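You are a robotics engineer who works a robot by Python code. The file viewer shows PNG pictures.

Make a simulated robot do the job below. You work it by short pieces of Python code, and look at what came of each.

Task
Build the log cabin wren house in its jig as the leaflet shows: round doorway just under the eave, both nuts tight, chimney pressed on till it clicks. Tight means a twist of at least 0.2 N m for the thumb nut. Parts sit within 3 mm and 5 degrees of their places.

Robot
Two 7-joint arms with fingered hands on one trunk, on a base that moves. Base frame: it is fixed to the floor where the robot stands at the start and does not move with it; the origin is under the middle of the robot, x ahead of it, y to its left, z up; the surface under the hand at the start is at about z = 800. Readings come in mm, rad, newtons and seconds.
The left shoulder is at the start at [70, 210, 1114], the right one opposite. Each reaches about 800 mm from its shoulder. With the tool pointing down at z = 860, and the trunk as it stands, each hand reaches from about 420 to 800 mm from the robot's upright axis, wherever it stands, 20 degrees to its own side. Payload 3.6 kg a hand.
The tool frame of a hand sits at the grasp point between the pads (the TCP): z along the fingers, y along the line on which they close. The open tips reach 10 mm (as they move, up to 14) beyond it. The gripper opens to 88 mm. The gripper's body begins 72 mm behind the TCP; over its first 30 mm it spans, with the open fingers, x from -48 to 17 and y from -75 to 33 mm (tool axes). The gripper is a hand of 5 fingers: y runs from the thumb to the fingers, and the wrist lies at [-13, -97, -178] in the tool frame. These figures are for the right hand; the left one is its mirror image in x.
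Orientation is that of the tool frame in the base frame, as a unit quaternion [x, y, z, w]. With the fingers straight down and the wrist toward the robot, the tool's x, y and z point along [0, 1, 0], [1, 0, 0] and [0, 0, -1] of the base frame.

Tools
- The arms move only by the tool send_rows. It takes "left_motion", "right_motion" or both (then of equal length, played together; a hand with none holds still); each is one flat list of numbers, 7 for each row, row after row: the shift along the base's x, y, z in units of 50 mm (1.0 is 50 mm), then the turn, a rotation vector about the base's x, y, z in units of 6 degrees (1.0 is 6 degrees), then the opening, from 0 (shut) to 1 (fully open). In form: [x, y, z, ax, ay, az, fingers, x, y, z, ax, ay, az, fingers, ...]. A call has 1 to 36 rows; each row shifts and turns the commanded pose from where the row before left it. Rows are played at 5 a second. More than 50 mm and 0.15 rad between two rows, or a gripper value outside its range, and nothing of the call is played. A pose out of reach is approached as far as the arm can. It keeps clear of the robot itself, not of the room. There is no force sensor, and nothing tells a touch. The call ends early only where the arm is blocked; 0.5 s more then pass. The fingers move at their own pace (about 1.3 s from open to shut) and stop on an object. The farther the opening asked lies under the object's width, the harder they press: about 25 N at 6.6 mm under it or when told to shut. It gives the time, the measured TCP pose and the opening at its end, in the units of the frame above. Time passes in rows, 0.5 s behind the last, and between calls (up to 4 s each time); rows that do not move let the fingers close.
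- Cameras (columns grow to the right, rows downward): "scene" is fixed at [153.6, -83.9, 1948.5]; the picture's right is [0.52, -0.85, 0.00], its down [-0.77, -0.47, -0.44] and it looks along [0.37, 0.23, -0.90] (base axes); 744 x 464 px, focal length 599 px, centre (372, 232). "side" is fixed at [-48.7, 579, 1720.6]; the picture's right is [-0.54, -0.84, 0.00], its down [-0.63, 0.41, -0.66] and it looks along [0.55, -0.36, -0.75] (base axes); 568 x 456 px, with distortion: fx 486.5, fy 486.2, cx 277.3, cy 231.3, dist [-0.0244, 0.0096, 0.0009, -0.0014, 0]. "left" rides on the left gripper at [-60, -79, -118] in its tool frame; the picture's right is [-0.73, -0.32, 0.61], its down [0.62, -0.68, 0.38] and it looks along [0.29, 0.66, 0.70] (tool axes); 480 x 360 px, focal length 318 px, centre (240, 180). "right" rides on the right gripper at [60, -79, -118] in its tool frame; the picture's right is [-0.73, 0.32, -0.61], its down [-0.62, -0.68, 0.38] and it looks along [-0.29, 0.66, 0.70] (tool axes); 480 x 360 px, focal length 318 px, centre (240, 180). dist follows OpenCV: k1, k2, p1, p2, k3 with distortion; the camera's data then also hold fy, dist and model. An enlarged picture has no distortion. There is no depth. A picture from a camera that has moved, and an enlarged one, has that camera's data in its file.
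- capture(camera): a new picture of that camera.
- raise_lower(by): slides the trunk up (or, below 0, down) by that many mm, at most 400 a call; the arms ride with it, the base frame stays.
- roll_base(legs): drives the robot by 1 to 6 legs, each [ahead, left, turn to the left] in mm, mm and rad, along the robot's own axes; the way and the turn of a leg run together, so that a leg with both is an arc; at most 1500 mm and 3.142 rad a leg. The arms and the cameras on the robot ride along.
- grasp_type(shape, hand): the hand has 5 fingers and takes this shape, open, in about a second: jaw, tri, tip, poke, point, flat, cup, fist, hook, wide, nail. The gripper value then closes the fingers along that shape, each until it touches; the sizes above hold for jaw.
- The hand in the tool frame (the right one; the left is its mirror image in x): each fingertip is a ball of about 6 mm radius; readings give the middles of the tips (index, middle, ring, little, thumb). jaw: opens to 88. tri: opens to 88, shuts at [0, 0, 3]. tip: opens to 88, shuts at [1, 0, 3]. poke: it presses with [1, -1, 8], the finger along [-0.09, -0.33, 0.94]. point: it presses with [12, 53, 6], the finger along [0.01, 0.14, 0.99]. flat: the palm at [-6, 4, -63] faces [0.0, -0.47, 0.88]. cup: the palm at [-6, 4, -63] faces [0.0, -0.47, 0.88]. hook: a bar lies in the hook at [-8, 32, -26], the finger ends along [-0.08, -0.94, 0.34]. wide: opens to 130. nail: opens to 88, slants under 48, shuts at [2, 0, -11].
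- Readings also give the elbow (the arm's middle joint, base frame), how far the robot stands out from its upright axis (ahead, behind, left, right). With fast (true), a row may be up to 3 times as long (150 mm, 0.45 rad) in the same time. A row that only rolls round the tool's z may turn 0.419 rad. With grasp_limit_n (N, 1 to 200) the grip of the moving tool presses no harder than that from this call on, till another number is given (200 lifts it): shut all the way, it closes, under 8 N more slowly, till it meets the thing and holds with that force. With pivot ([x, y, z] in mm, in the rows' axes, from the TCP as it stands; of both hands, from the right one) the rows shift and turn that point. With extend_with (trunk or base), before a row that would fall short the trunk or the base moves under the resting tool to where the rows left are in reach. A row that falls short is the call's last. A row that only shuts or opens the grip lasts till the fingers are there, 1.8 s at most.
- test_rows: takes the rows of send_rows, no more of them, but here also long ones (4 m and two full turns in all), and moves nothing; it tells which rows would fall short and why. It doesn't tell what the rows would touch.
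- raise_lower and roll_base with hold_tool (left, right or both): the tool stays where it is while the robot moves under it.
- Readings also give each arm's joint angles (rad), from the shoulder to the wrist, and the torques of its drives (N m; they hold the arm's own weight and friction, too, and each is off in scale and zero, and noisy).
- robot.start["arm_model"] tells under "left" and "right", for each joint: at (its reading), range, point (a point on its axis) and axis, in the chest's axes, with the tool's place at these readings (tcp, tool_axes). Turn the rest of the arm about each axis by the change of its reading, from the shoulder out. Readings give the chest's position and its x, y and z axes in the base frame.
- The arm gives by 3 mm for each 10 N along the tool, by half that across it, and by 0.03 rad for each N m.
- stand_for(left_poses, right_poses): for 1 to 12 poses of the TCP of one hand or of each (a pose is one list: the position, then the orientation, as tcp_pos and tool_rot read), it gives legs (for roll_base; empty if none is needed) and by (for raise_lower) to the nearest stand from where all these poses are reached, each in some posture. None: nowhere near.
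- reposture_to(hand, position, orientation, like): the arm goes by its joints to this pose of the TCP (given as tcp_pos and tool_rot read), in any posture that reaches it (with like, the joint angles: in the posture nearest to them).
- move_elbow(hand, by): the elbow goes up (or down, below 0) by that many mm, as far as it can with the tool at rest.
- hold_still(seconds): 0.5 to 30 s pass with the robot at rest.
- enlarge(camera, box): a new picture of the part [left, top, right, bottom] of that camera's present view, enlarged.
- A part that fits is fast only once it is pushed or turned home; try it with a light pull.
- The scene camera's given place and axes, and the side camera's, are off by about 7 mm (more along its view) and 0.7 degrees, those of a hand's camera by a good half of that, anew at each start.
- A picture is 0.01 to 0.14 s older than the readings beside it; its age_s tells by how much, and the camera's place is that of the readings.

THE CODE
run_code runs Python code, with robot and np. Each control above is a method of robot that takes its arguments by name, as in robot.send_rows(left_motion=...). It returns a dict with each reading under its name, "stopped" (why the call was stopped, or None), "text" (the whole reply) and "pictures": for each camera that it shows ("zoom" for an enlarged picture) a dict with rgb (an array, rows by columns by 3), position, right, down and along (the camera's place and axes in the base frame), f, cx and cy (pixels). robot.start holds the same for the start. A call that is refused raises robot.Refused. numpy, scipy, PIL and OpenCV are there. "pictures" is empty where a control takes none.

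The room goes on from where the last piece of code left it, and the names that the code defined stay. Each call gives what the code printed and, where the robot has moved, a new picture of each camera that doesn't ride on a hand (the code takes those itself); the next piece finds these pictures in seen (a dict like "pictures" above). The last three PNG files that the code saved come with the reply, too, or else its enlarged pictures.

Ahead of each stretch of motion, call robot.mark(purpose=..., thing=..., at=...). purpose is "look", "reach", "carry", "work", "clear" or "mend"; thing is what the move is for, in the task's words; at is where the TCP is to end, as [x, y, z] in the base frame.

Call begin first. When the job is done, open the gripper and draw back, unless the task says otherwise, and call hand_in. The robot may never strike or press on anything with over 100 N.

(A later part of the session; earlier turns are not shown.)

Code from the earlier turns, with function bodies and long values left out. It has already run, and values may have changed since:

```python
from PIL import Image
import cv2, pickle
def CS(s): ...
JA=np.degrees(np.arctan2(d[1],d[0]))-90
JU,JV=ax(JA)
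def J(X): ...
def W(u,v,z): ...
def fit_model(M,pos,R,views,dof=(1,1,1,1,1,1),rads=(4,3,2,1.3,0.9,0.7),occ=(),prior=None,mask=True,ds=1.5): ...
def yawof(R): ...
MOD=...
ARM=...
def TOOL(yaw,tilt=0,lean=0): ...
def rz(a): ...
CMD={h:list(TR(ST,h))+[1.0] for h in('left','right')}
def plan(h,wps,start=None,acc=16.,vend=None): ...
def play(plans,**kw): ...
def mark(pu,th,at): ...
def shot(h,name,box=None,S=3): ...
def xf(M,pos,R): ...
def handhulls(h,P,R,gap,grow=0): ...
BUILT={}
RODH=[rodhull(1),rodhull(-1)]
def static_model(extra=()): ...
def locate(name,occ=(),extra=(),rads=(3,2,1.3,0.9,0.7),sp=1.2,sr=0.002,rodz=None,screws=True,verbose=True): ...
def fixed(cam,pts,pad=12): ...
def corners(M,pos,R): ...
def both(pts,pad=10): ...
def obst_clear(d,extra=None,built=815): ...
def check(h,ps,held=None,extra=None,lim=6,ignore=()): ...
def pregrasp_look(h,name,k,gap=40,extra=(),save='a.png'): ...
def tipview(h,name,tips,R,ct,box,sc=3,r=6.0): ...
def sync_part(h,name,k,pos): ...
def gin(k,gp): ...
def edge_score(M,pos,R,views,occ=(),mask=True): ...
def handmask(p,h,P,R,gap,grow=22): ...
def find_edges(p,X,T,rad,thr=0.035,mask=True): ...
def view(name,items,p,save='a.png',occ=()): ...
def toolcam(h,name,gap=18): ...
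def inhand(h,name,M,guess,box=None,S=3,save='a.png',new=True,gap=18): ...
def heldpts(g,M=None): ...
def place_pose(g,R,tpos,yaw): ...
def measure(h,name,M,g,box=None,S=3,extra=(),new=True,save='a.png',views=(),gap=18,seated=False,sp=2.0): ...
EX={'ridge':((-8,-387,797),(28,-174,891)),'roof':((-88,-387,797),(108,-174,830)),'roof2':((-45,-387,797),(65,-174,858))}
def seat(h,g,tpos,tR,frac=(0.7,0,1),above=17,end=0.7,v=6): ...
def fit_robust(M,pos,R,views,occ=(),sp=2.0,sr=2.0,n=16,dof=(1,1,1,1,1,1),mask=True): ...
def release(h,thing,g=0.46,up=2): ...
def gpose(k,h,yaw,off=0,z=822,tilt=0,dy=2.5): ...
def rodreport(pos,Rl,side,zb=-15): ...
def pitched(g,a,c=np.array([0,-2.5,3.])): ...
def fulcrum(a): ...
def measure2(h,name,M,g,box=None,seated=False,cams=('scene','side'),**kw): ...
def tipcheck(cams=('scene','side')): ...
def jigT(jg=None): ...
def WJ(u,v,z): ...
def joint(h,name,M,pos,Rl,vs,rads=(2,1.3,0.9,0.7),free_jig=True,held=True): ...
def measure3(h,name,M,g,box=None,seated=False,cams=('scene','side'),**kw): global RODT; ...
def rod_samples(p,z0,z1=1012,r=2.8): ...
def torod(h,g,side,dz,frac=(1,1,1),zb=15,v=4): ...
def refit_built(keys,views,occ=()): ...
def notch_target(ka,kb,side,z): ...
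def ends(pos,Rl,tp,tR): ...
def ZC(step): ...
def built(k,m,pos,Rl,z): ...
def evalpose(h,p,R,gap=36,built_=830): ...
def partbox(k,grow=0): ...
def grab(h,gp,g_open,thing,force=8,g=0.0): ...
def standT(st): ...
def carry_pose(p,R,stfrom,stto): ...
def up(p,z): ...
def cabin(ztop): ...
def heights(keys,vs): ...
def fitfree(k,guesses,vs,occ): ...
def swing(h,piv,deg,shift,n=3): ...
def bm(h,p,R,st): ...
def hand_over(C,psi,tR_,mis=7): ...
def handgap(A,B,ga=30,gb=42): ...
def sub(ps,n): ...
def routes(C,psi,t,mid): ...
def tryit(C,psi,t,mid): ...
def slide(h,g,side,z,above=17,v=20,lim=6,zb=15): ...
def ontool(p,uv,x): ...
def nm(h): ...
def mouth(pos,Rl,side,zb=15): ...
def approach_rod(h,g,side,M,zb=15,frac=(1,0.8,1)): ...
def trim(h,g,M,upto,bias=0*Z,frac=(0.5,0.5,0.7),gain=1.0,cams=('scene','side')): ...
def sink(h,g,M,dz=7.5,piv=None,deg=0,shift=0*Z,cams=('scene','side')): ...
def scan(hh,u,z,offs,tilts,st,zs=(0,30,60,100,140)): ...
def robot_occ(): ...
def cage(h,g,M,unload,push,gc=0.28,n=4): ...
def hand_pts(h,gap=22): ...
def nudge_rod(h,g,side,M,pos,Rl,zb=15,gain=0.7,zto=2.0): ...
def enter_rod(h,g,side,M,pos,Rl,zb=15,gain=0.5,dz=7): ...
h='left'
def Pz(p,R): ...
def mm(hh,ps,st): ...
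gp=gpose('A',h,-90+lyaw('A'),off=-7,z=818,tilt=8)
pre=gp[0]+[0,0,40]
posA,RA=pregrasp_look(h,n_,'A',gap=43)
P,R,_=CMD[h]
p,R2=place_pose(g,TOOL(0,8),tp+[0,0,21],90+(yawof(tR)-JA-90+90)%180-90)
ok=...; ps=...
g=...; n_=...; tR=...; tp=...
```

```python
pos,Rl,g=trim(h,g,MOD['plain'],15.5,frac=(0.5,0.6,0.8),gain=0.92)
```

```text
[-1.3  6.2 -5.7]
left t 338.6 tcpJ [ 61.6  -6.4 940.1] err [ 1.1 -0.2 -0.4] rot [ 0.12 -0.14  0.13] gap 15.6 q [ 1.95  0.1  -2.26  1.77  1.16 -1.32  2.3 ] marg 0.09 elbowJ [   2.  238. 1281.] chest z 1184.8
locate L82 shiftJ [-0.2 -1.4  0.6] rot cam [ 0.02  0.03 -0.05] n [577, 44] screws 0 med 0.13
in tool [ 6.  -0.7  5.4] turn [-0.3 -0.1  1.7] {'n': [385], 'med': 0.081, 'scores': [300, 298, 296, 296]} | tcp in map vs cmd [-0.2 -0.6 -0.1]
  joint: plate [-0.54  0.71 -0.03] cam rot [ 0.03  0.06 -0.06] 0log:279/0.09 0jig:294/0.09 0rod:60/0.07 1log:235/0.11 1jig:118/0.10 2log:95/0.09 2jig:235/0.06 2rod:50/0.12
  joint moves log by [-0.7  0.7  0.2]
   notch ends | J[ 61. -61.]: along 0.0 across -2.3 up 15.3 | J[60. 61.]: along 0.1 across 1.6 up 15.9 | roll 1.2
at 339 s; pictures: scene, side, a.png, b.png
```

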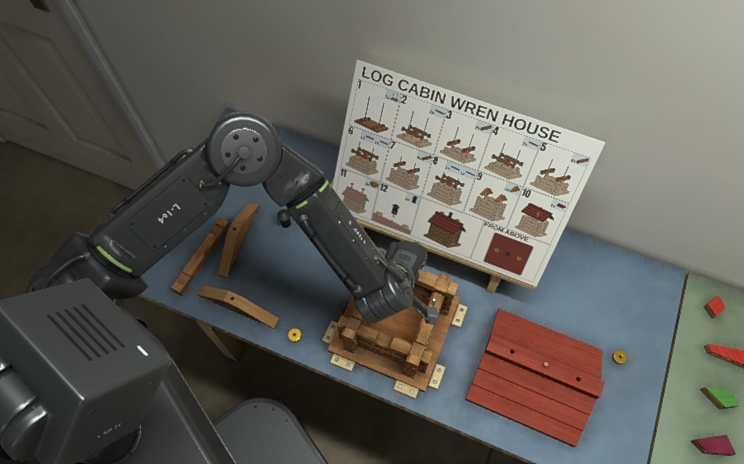

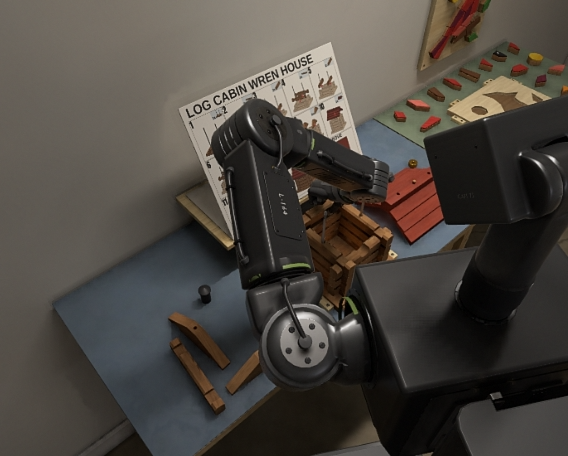

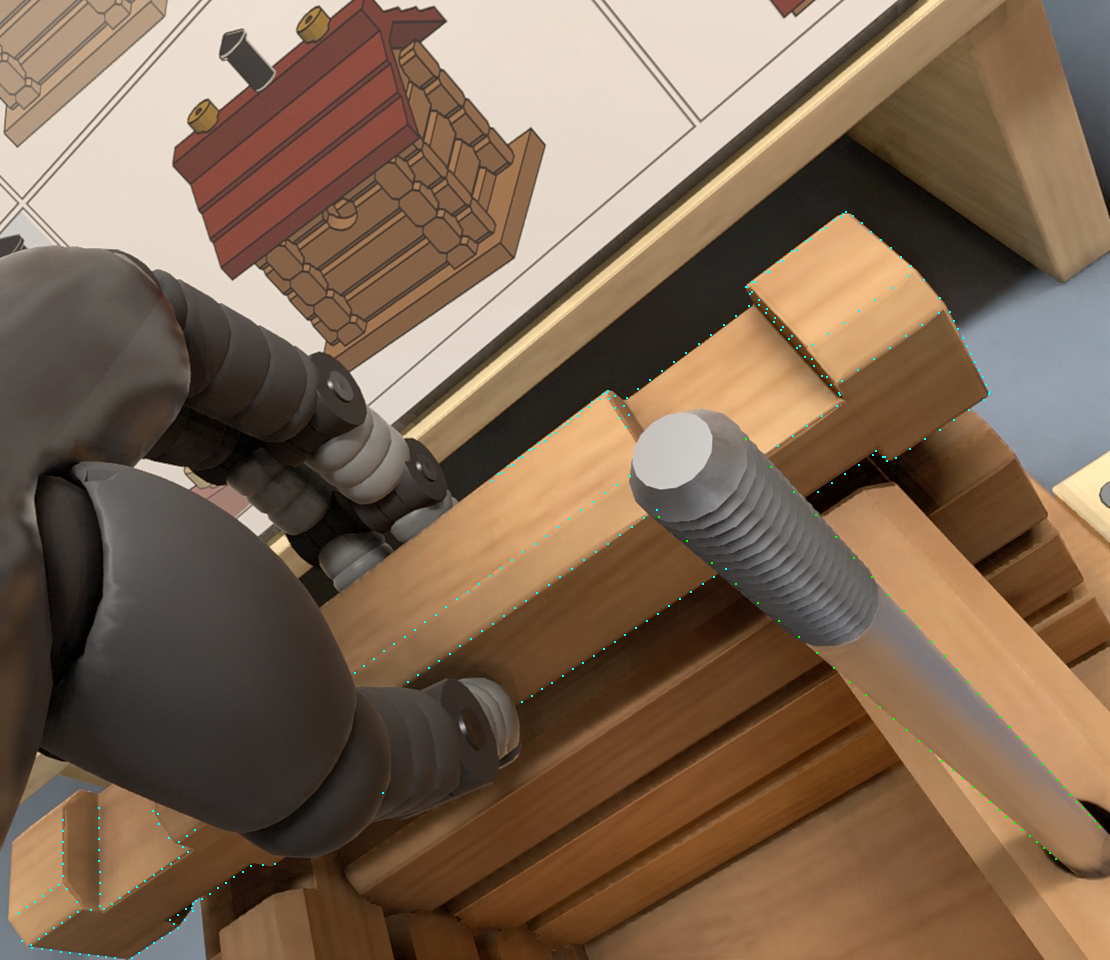

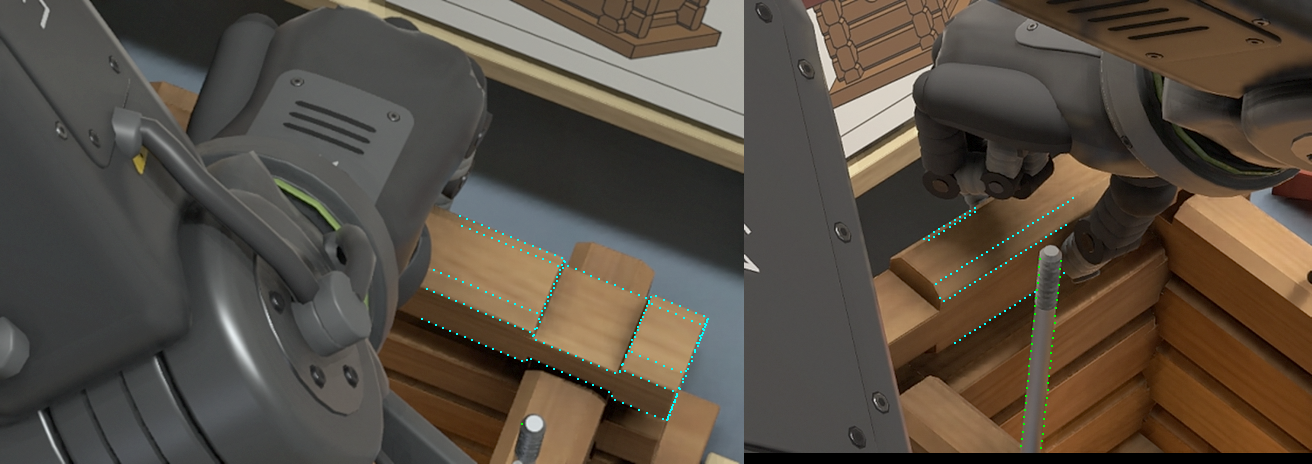

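```python
pos,Rl,g=trim(h,g,MOD['plain'],11.3,frac=(0.5,0.6,0.85),gain=0.7)
```

```text
[ 0.6  0.1 -4.3]
left t 339.9 tcpJ [ 62.9  -5.7 935.2] err [ 2.6  0.2 -1.1] rot [-0.09  0.16  0.16] gap 15.3 q [ 1.93  0.1  -2.26  1.75  1.18 -1.32  2.31] marg 0.09 elbowJ [   7.  237. 1274.] chest z 1184.8
locate L83 shiftJ [ 0.9 -1.2  1.5] rot cam [0.06 0.05 0.08] n [549, 39] screws 0 med 0.12
in tool [ 6.3 -1.8  5.7] turn [-0.2 -0.7 -0.4] {'n': [367], 'med': 0.108, 'scores': [273, 271, 270, 270]} | tcp in map vs cmd [ 1.7 -0.2 -0.6]
  joint: plate [-0.47  0.58 -0.05] cam rot [0.06 0.16 0.18] 0log:264/0.10 0jig:281/0.10 0rod:60/0.05 1log:233/0.16 1jig:116/0.11 2log:95/0.13 2jig:246/0.06 2rod:55/0.10
  joint moves log by [-0.3  0.2  0.1]
   notch ends | J[ 61. -61.]: along -0.2 across 0.3 up 10.7 | J[60. 61.]: along -0.2 across 0.2 up 10.3 | roll 0.6
at 340 s; pictures: scene, side, a.png, b.png
```

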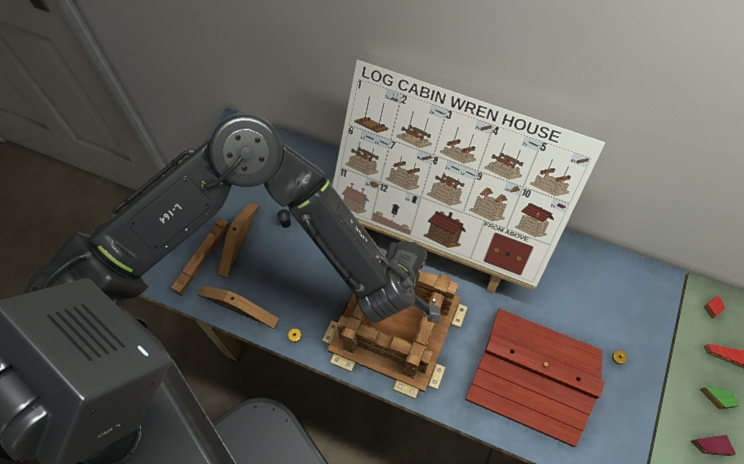

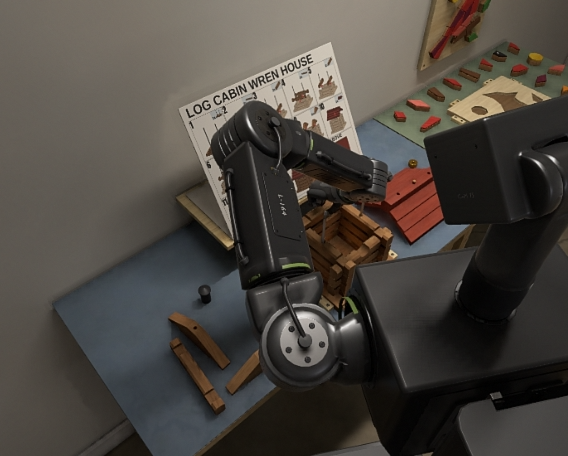

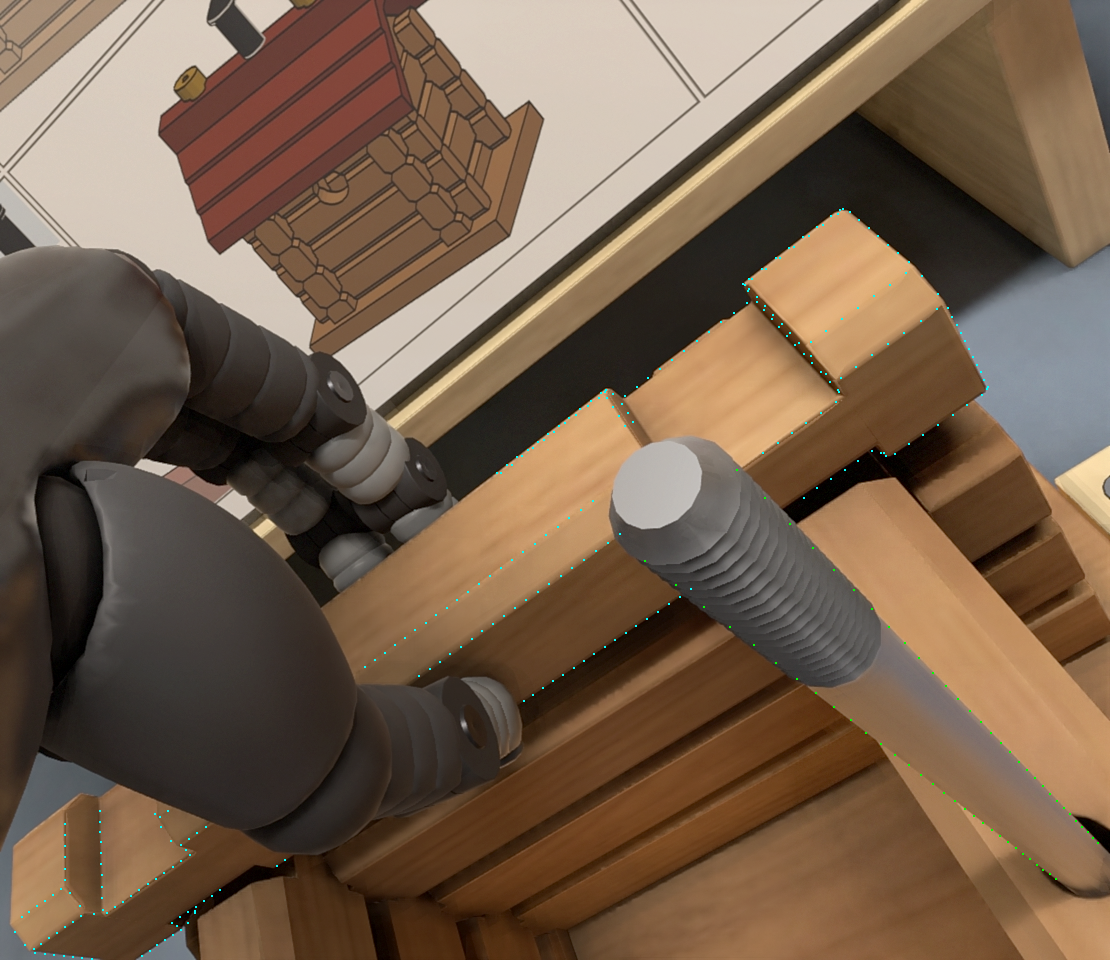

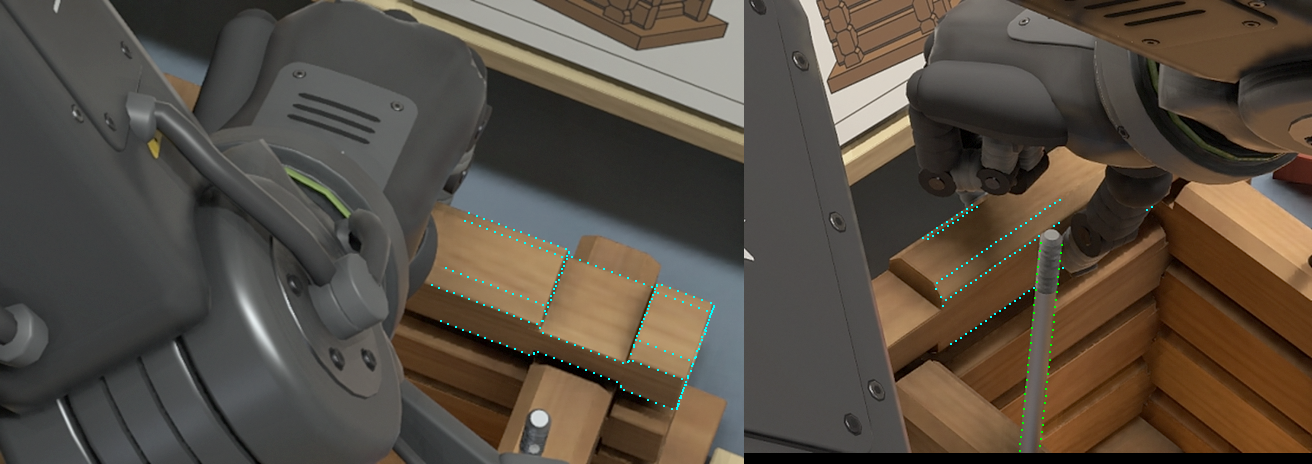

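```python
pos,Rl,g=sink(h,g,MOD['plain'],dz=8.5)
```

```text
left t 341.1 tcpJ [ 63.   -6.3 929.2] err [ 1.4 -0.9  1.5] rot [-0.18  0.08  0.16] gap 15.4 q [ 1.92  0.1  -2.26  1.74  1.16 -1.32  2.31] marg 0.10 elbowJ [   8.  234. 1271.] chest z 1184.8
locate L84 shiftJ [ 1.2 -1.5  1. ] rot cam [-0.02 -0.    0.08] n [522, 36] screws 0 med 0.15
in tool [ 5.8 -1.4  5.7] turn [ 0.5 -2.7 -0.5] {'n': [310], 'med': 0.099, 'scores': [236, 236, 236, 236]} | tcp in map vs cmd [ 0.6 -1.3  2.1]
  joint: plate [-0.53  0.69 -0.01] cam rot [0.1  0.11 0.07] 0log:228/0.11 0jig:280/0.11 0rod:58/0.05 1log:219/0.13 1jig:131/0.10 2log:81/0.11 2jig:254/0.07 2rod:60/0.11
  joint moves log by [-0.8  1.   0.5]
   notch ends | J[ 61. -61.]: along 0.2 across 0.1 up 8.4 | J[60. 61.]: along 0.4 across 0.4 up 1.5 | roll 0.3
at 341 s; pictures: scene, side, a.png, b.png
```

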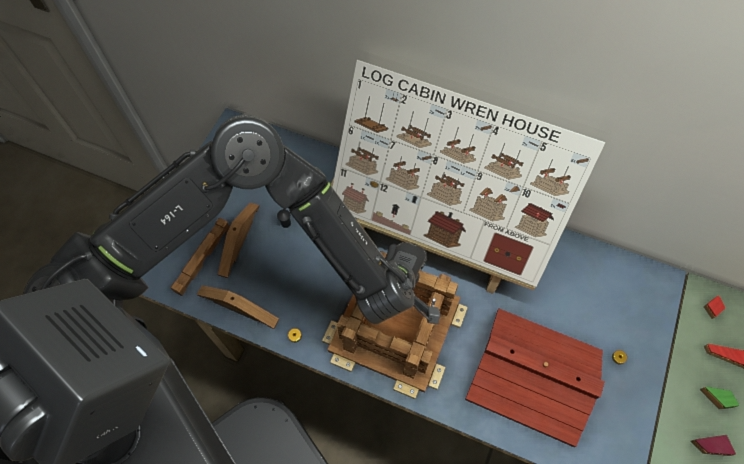

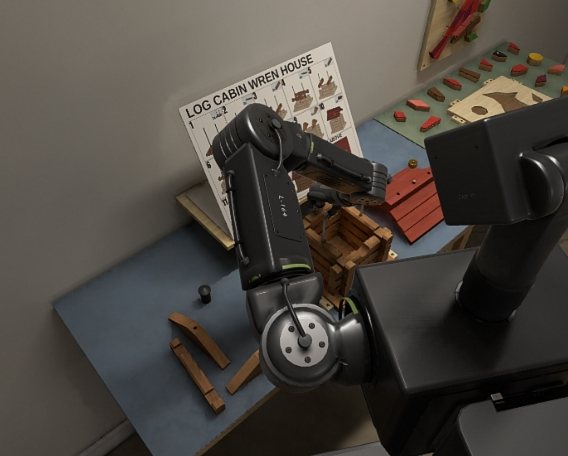

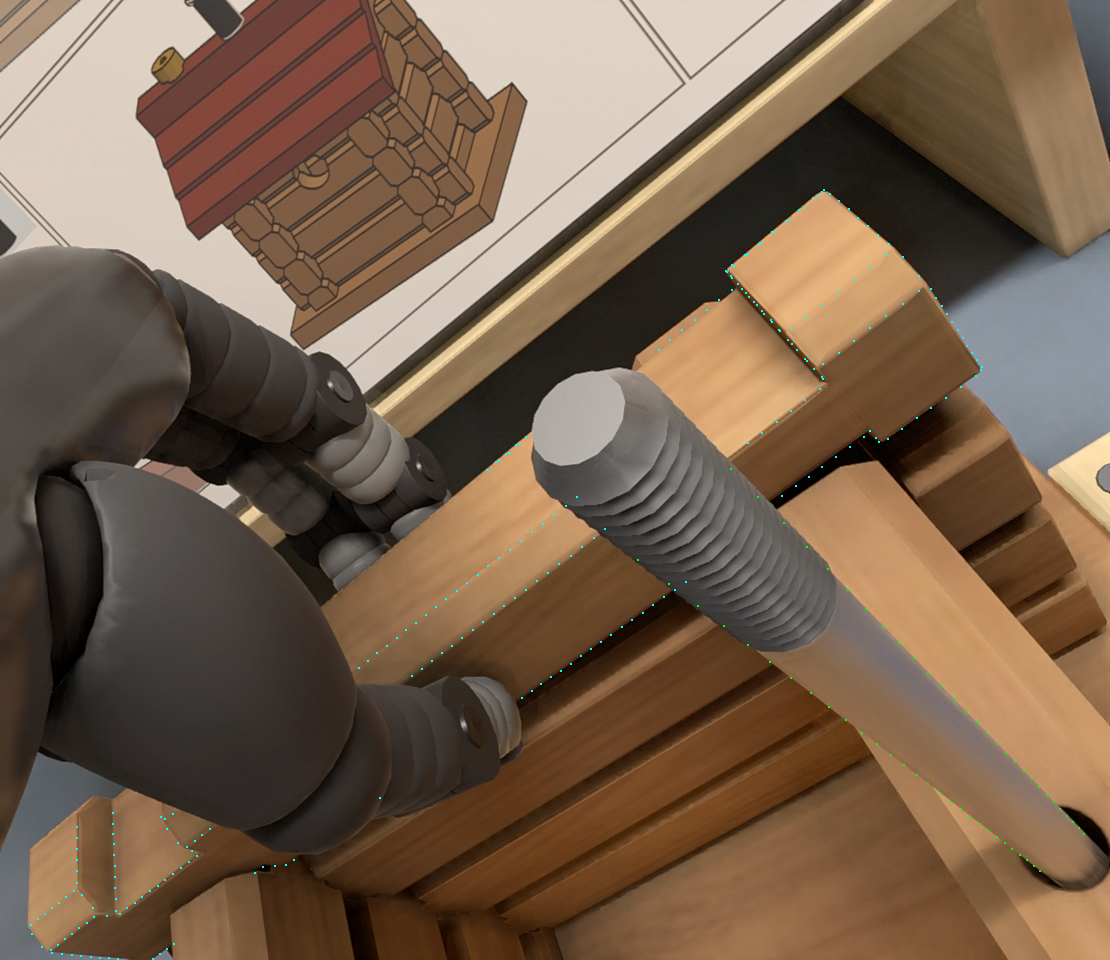

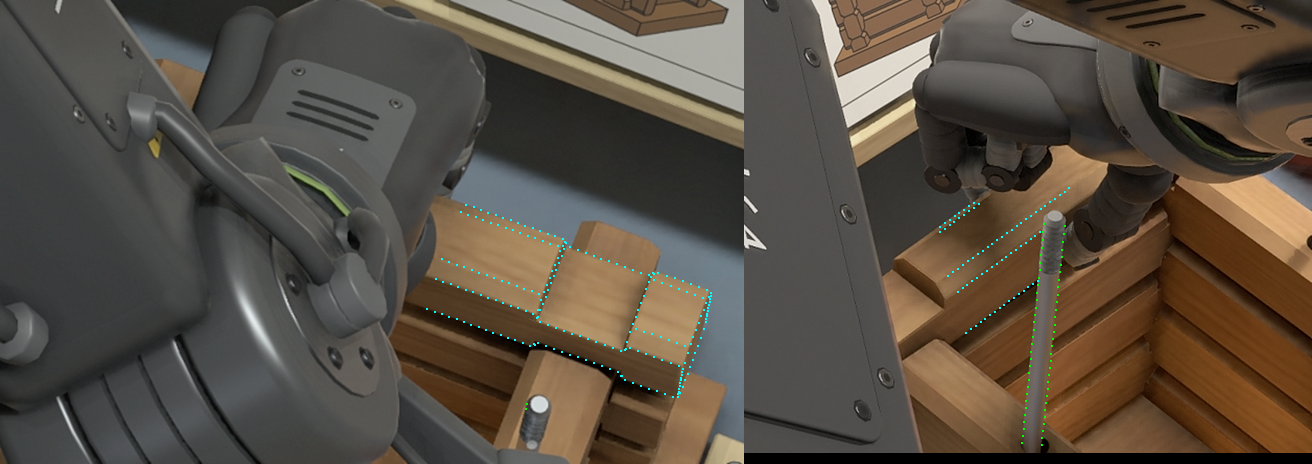

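```python
c=W(61,-61,915)+np.array([[x,y,z] for x in(-22,22) for y in(-22,22) for z in (-12,22)])
q=fixed('scene',c,3)
Rj,tj=jigT();Mc,pc,Rc=BUILT['C'];pc=Rj@pc+tj;Rc=Rj@Rc
view('',[(MOD['plain'],pos,Rl),(Mc,pc,Rc)],q,'a.png',xf(MOD['plain'],pos,Rl)['H']+xf(Mc,pc,Rc)['H'])
z=robot.enlarge(camera='left',box=[340,130,460,230]);Image.fromarray(z['pictures']['zoom']['rgb']).save('b.png')
```

```text
at 341 s; pictures: a.png, b.png
```

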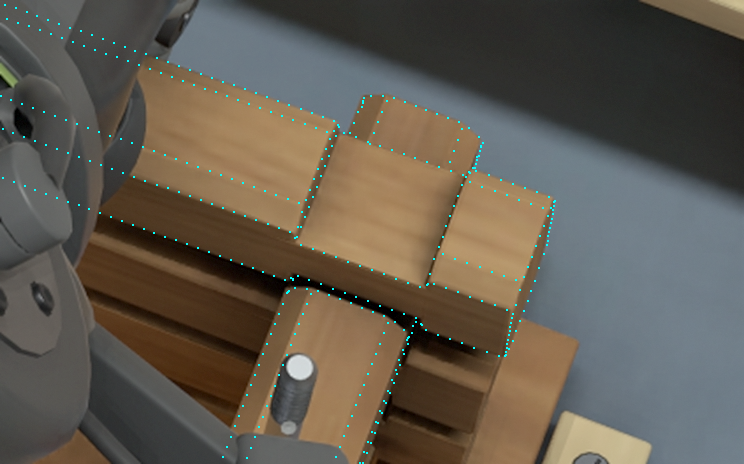

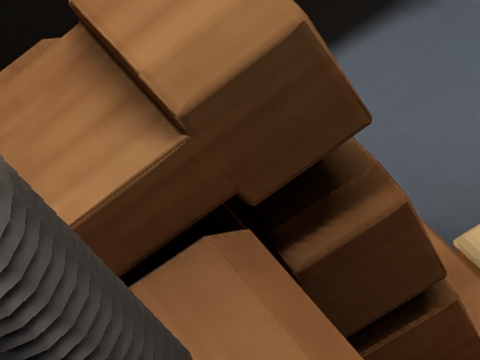

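```python
mark('mend','plain log A',CMD[h][0]-3.2*JU)
pos,Rl=cage(h,g,MOD['plain'],2.5,-3.2*JU)
```

```text
left t 343.2 tcpJ [ 60.6  -5.5 928. ] err [ 2.4  0.  -4.5] rot [-0.09  0.16  0.16] gap 23.2 q [ 1.92  0.09 -2.26  1.75  1.17 -1.32  2.32] marg 0.09 elbowJ [   4.  234. 1270.] chest z 1183.8
locate L85 shiftJ [ 1.  -2.3  0.3] rot cam [-0.02  0.04 -0.02] n [516, 37] screws 0 med 0.13
{'n': [260], 'med': 0.091}
   notch ends | J[ 61. -61.]: along 0.9 across 1.0 up 8.2 | J[60. 61.]: along 1.0 across -0.3 up 3.1 | roll 0.3
at 343 s; pictures: scene, side, a.png
```

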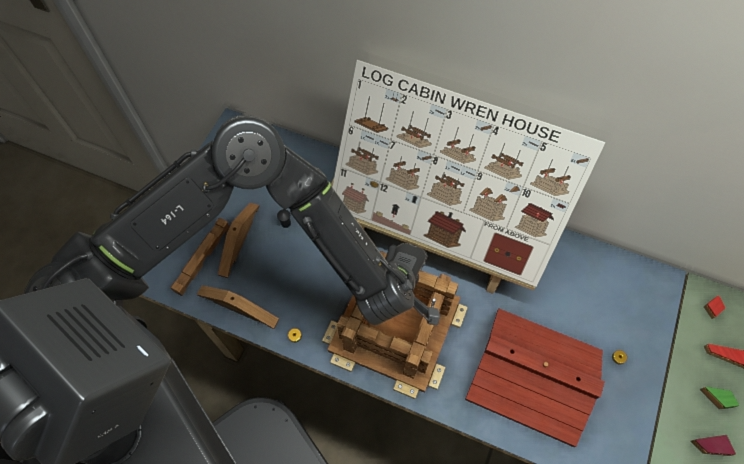

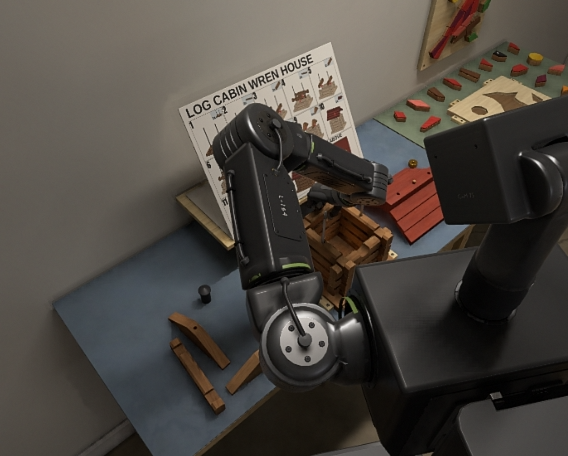

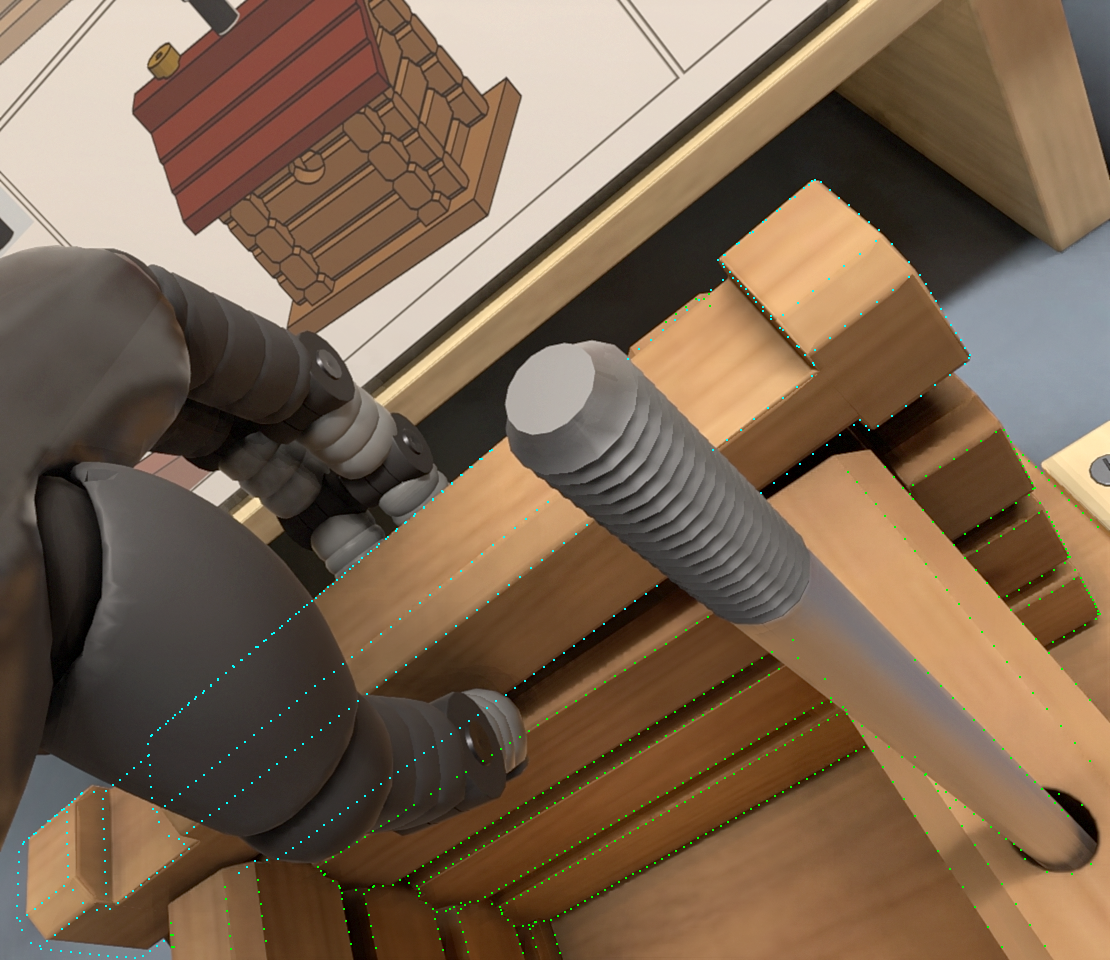

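```python
def lookfree(h,M,starts,gap=24):
    n_=nm(h);shot(h,n_,[110,40,480,360] if h=='left' else [0,40,370,360]);c=xf(M,tp,tR)
    vs=both(corners(M,tp,tR),6);p2=locate(n_,occ=[e-[0,0,0,3.0] for e in c['H']],sp=2.5,rads=(5,4,3,2,1.3,0.9,0.7))
    oc=RODH+xf(static_model(),*jigT()[::-1])['H'];ro=robot_occ();best=None
    for p0,R0_ in starts:
        a,B,info=fit_model(M,p0,R0_,[p2]+vs,rads=(3,2,1.3,0.9,0.7),occ=oc+handhulls(h,*CMD[h][:2],gap,1.5))
        s=sum(info['n'])/(info['med']+.1)
        if best is None or s>best[0]: best=(s,a,B,info)
    _,a,B,info=best;print(info);ends(a,B,tp,tR);view('',[(M,a,B)],p2,'a.png',oc);return a,B
P,R,gc=CMD[h]
play({h:[(P-2.5*JU*i/3,R,gc) for i in (1,2,3)]})
pos,Rl=lookfree(h,MOD['plain'],[(tp+[0,0,0.4],tR),(pos,Rl)])
```

```text
left t 344.1 tcpJ [ 57.7  -6.2 928.7] err [ 2.1 -0.7 -3.8] rot [-0.09  0.16  0.16] gap 23.3 q [ 1.92  0.09 -2.25  1.76  1.17 -1.33  2.33] marg 0.08 elbowJ [   7.  233. 1271.] chest z 1183.8
locate L86 shiftJ [ 0.5 -0.9  0.8] rot cam [-0.04 -0.04  0.06] n [540, 39] screws 0 med 0.12
{'n': [272, 312, 206], 'med': 0.125}
   notch ends | J[ 61. -61.]: along 0.6 across -1.5 up 9.9 | J[60. 61.]: along 0.9 across 0.1 up 1.7 | roll 1.2
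at 344 s; pictures: scene, side, a.png
```

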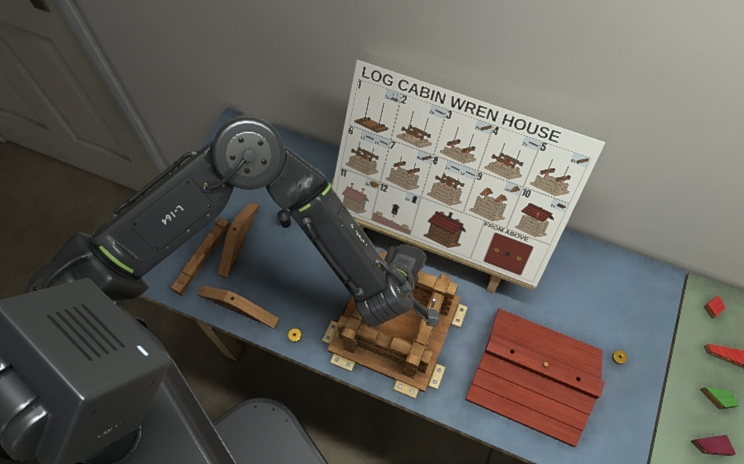

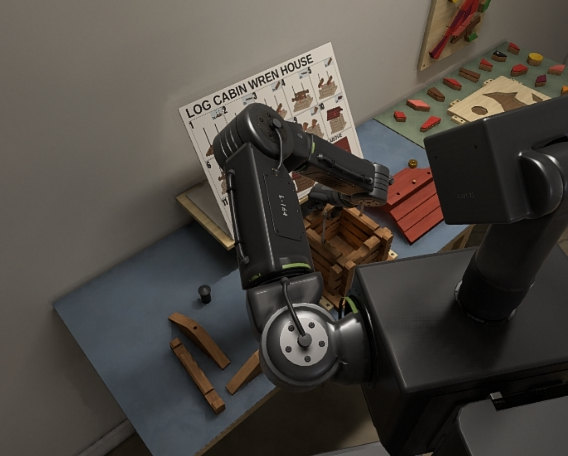

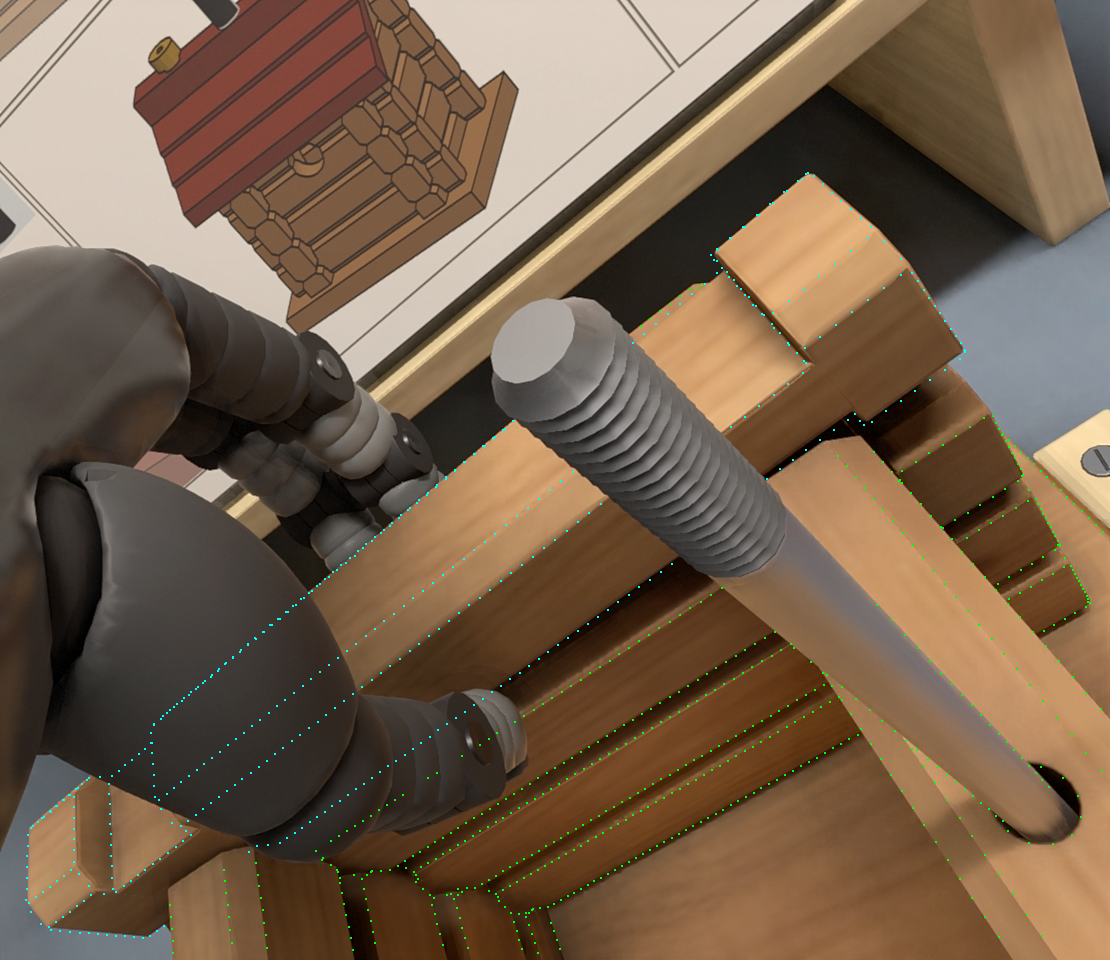

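```python
old=np.array(Image.open('b.png'))
z=robot.enlarge(camera='left',box=[340,130,460,230]);new=z['pictures']['zoom']['rgb']
def gam(x,gm=0.55): return (255*(x/255.)**gm).astype(np.uint8)
Image.fromarray(cv2.resize(gam(np.hstack([old,new])),None,fx=1.5,fy=1.5,interpolation=cv2.INTER_CUBIC)).save('a.png')
q2=fixed('scene',c,3);q3=fixed('side',c,3)
Image.fromarray(gam(np.hstack([q['rgb'],q2['rgb']]),0.7)).save('b.png');Image.fromarray(gam(q3['rgb'],0.7)).save('c.png')
```

```text
at 344 s; pictures: a.png, b.png, c.png
```

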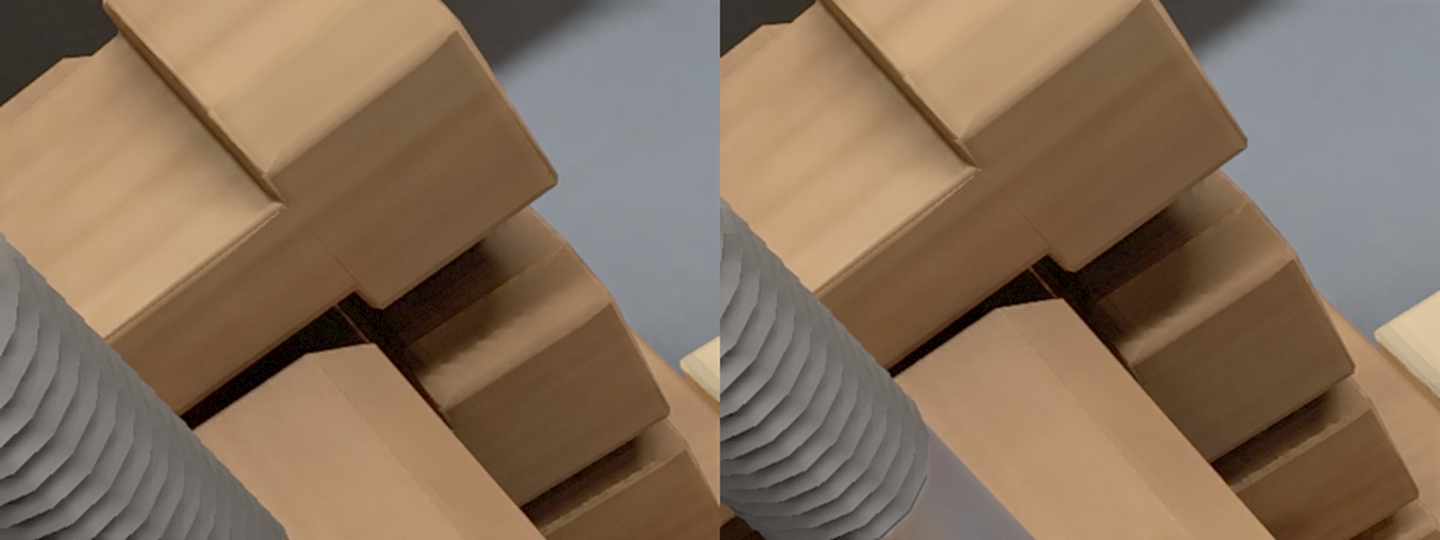

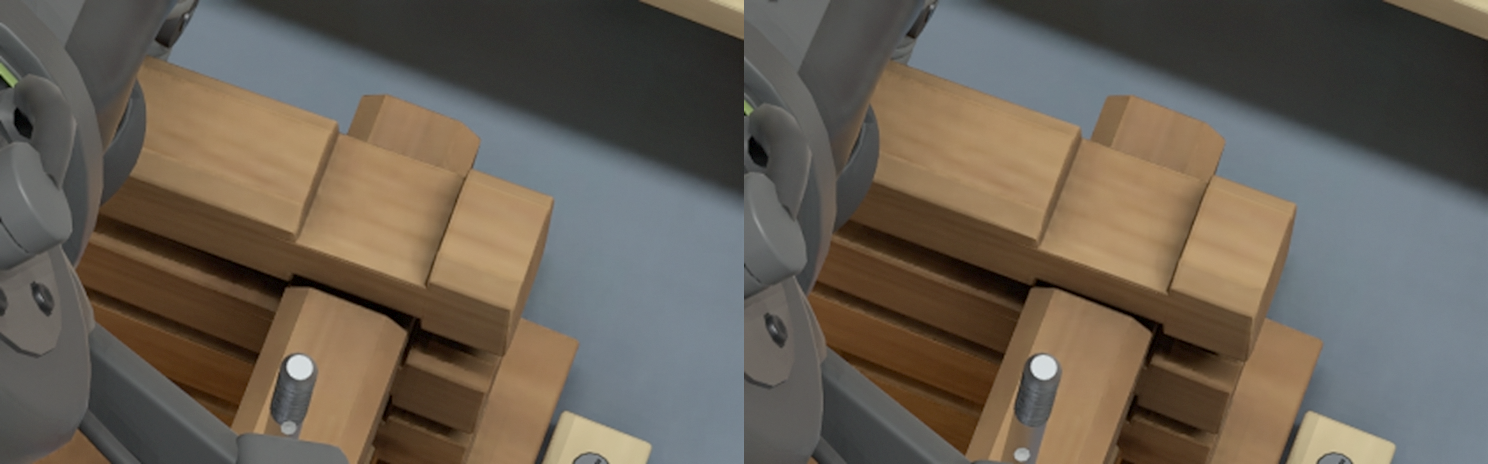

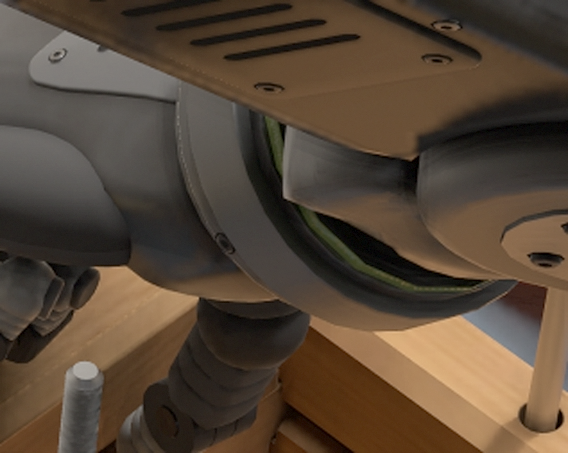

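```python
P,R,gc=CMD[h]
play({h:[(P-1.5*JU*i/2,R,gc) for i in (1,2)]})
old=new
z=robot.enlarge(camera='left',box=[340,130,460,230]);new=z['pictures']['zoom']['rgb']
q=q2;q2=fixed('scene',c,3)
pos,Rl=lookfree(h,MOD['plain'],[(tp+[0,0,0.4],tR),(pos,Rl)])
Image.fromarray(cv2.resize(gam(np.hstack([old,new])),None,fx=1.5,fy=1.5,interpolation=cv2.INTER_CUBIC)).save('c.png')
Image.fromarray(gam(np.hstack([q['rgb'],q2['rgb']]),0.7)).save('b.png')
```

```text
left t 345.0 tcpJ [ 56.5  -4.  927.8] err [ 2.4  1.5 -4.7] rot [-0.09  0.16  0.16] gap 22.9 q [ 1.92  0.09 -2.25  1.76  1.17 -1.33  2.33] marg 0.08 elbowJ [   7.  233. 1271.] chest z 1183.8
locate L87 shiftJ [ 1.4 -1.4  0.1] rot cam [-0.04 -0.01  0.  ] n [542, 41] screws 0 med 0.12
{'n': [261, 313, 203], 'med': 0.133}
   notch ends | J[ 61. -61.]: along 0.5 across -2.9 up 10.1 | J[60. 61.]: along 0.8 across -0.7 up 2.5 | roll 1.3
at 345 s; pictures: scene, side, a.png, c.png, b.png
```

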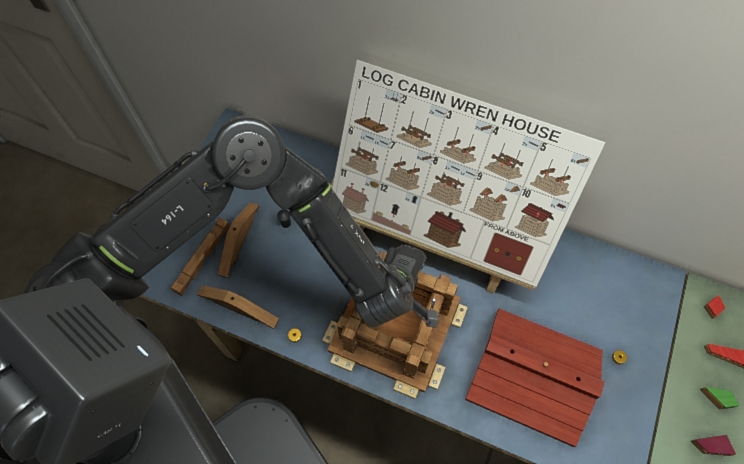

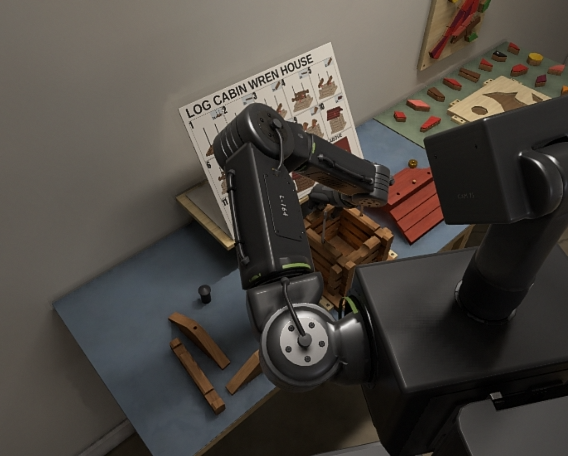

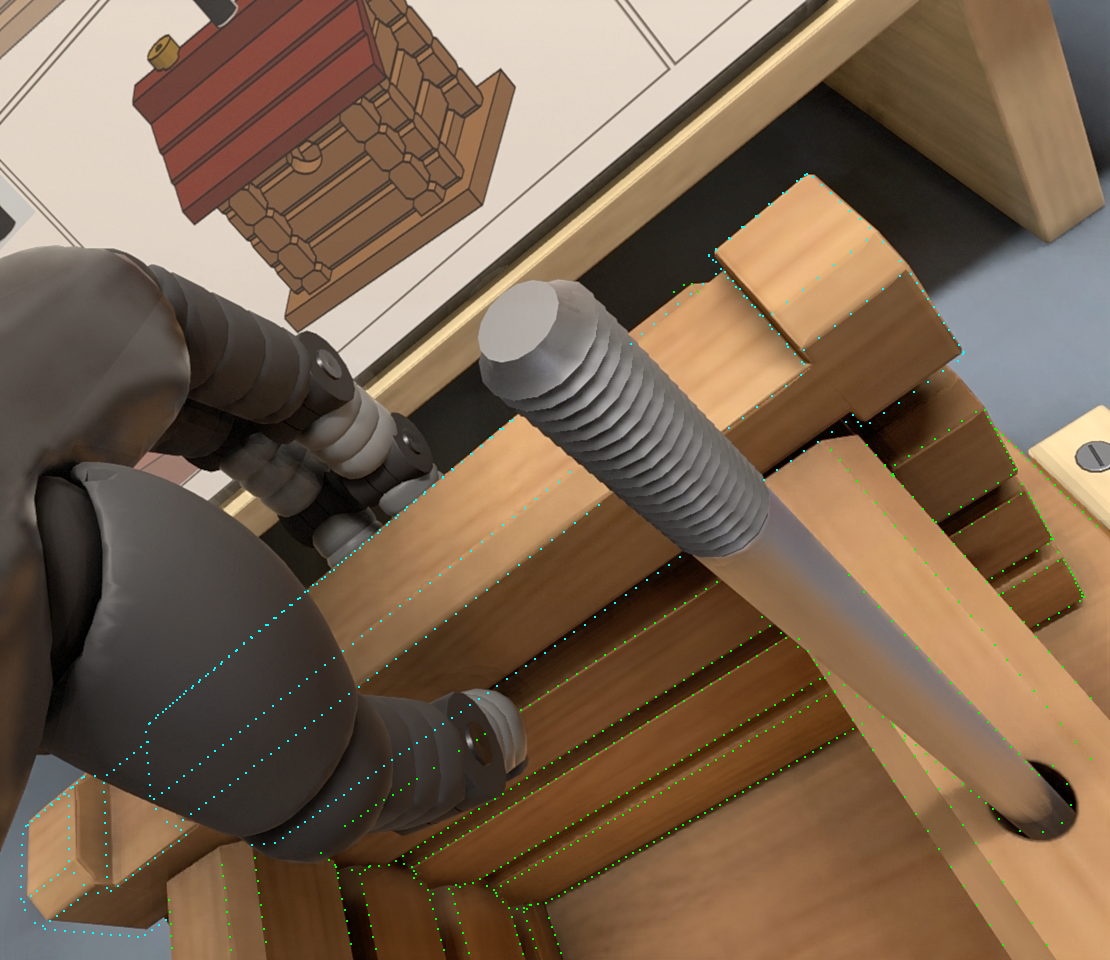

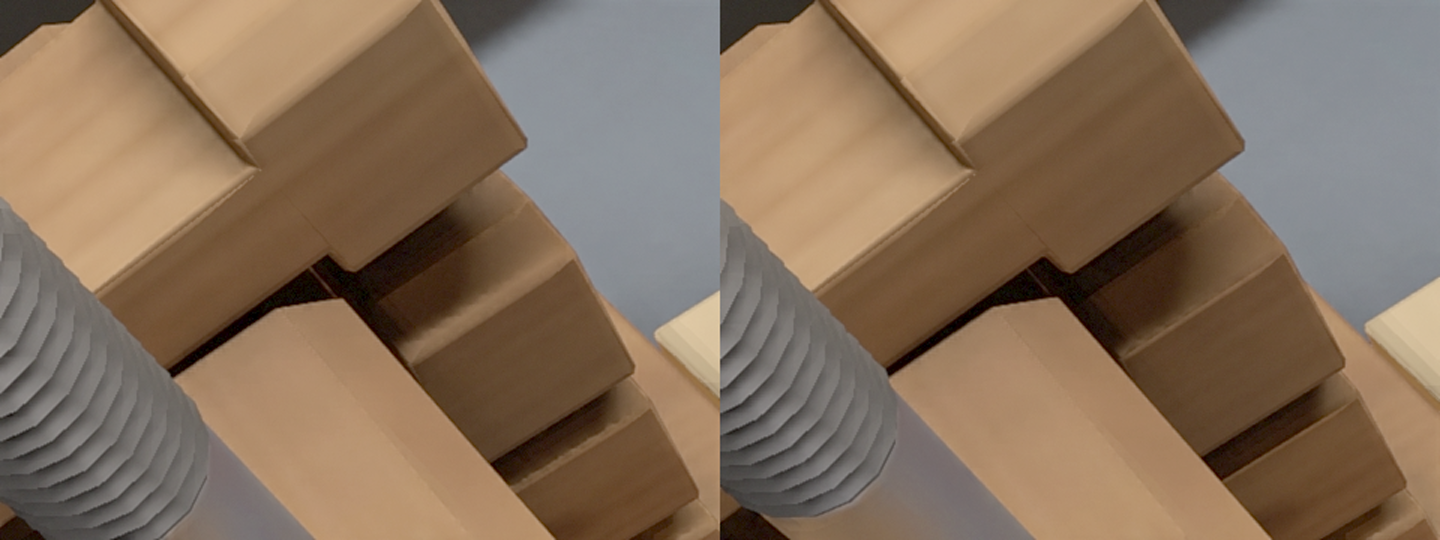

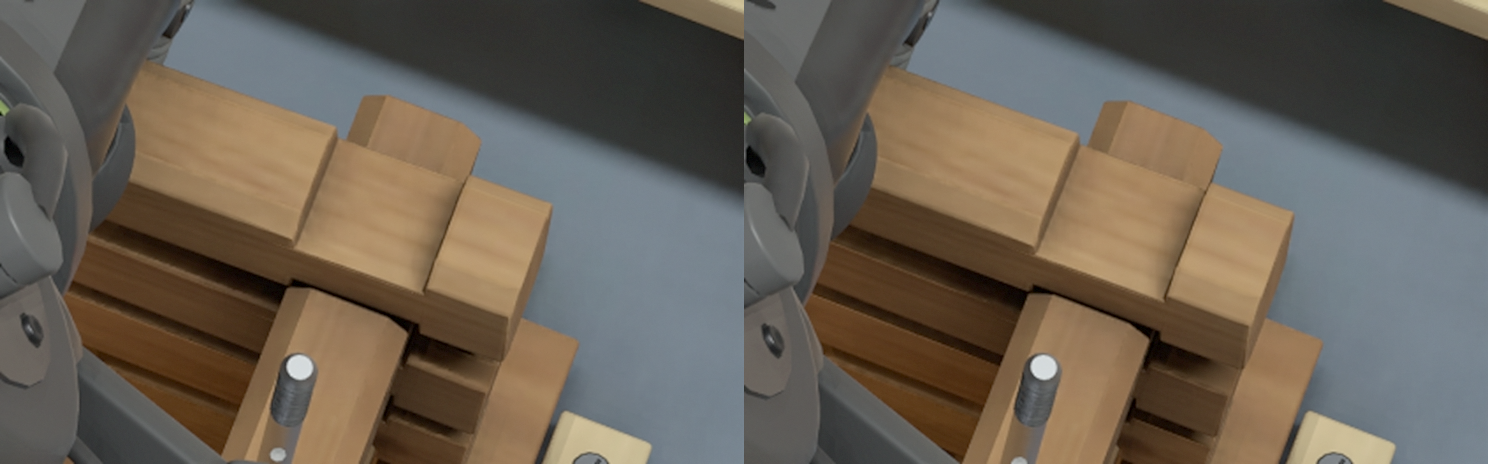

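```python
P,R,gc=CMD[h];P1=P+5.6*JU;P2=P1+1.4*JV
ps=[(P+2.8*JU,R,gc),(P1,R,gc),(P1,R,0.0),(P1+0.7*JV,R,0.0),(P2,R,0.0),(P2-[0,0,1.5],R,0.0),(P2-[0,0,3],R,0.0)]
play({h:ps})
pos,Rl,g=measure3(h,nm(h),MOD['plain'],g,seated=True);ends(pos,Rl,tp,tR)
q=q2;q2=fixed('scene',c,3);Image.fromarray(gam(np.hstack([q['rgb'],q2['rgb']]),0.7)).save('c.png')
```

```text
left t 347.5 tcpJ [ 60.2  -3.6 926.9] err [ 0.5  0.5 -2.6] rot [-0.09  0.16  0.16] gap 16.9 q [ 1.91  0.1  -2.26  1.75  1.16 -1.33  2.32] marg 0.09 elbowJ [   4.  236. 1268.] chest z 1183.9
locate L88 shiftJ [ 0.3 -2.4  1.4] rot cam [-0.1   0.09  0.02] n [550, 34] screws 0 med 0.13
in tool [ 5.7 -0.   3.8] turn [-1.8 -0.3  0.7] {'n': [318], 'med': 0.103, 'scores': [254, 253, 252, 252]} | tcp in map vs cmd [ 1.3 -0.9 -1.2]
  joint: plate [-0.71  0.7  -0.12] cam rot [-0.07  0.14  0.13] 0log:237/0.09 0jig:283/0.09 0rod:57/0.08 1log:225/0.11 1jig:138/0.13 2log:80/0.09 2jig:271/0.09 2rod:63/0.13
  joint moves log by [-0.6  0.2 -0.1]
   notch ends | J[ 61. -61.]: along -0.6 across -0.3 up 8.0 | J[60. 61.]: along -0.4 across 1.1 up 1.7 | roll 1.9
at 348 s; pictures: scene, side, a.png, b.png, c.png
```

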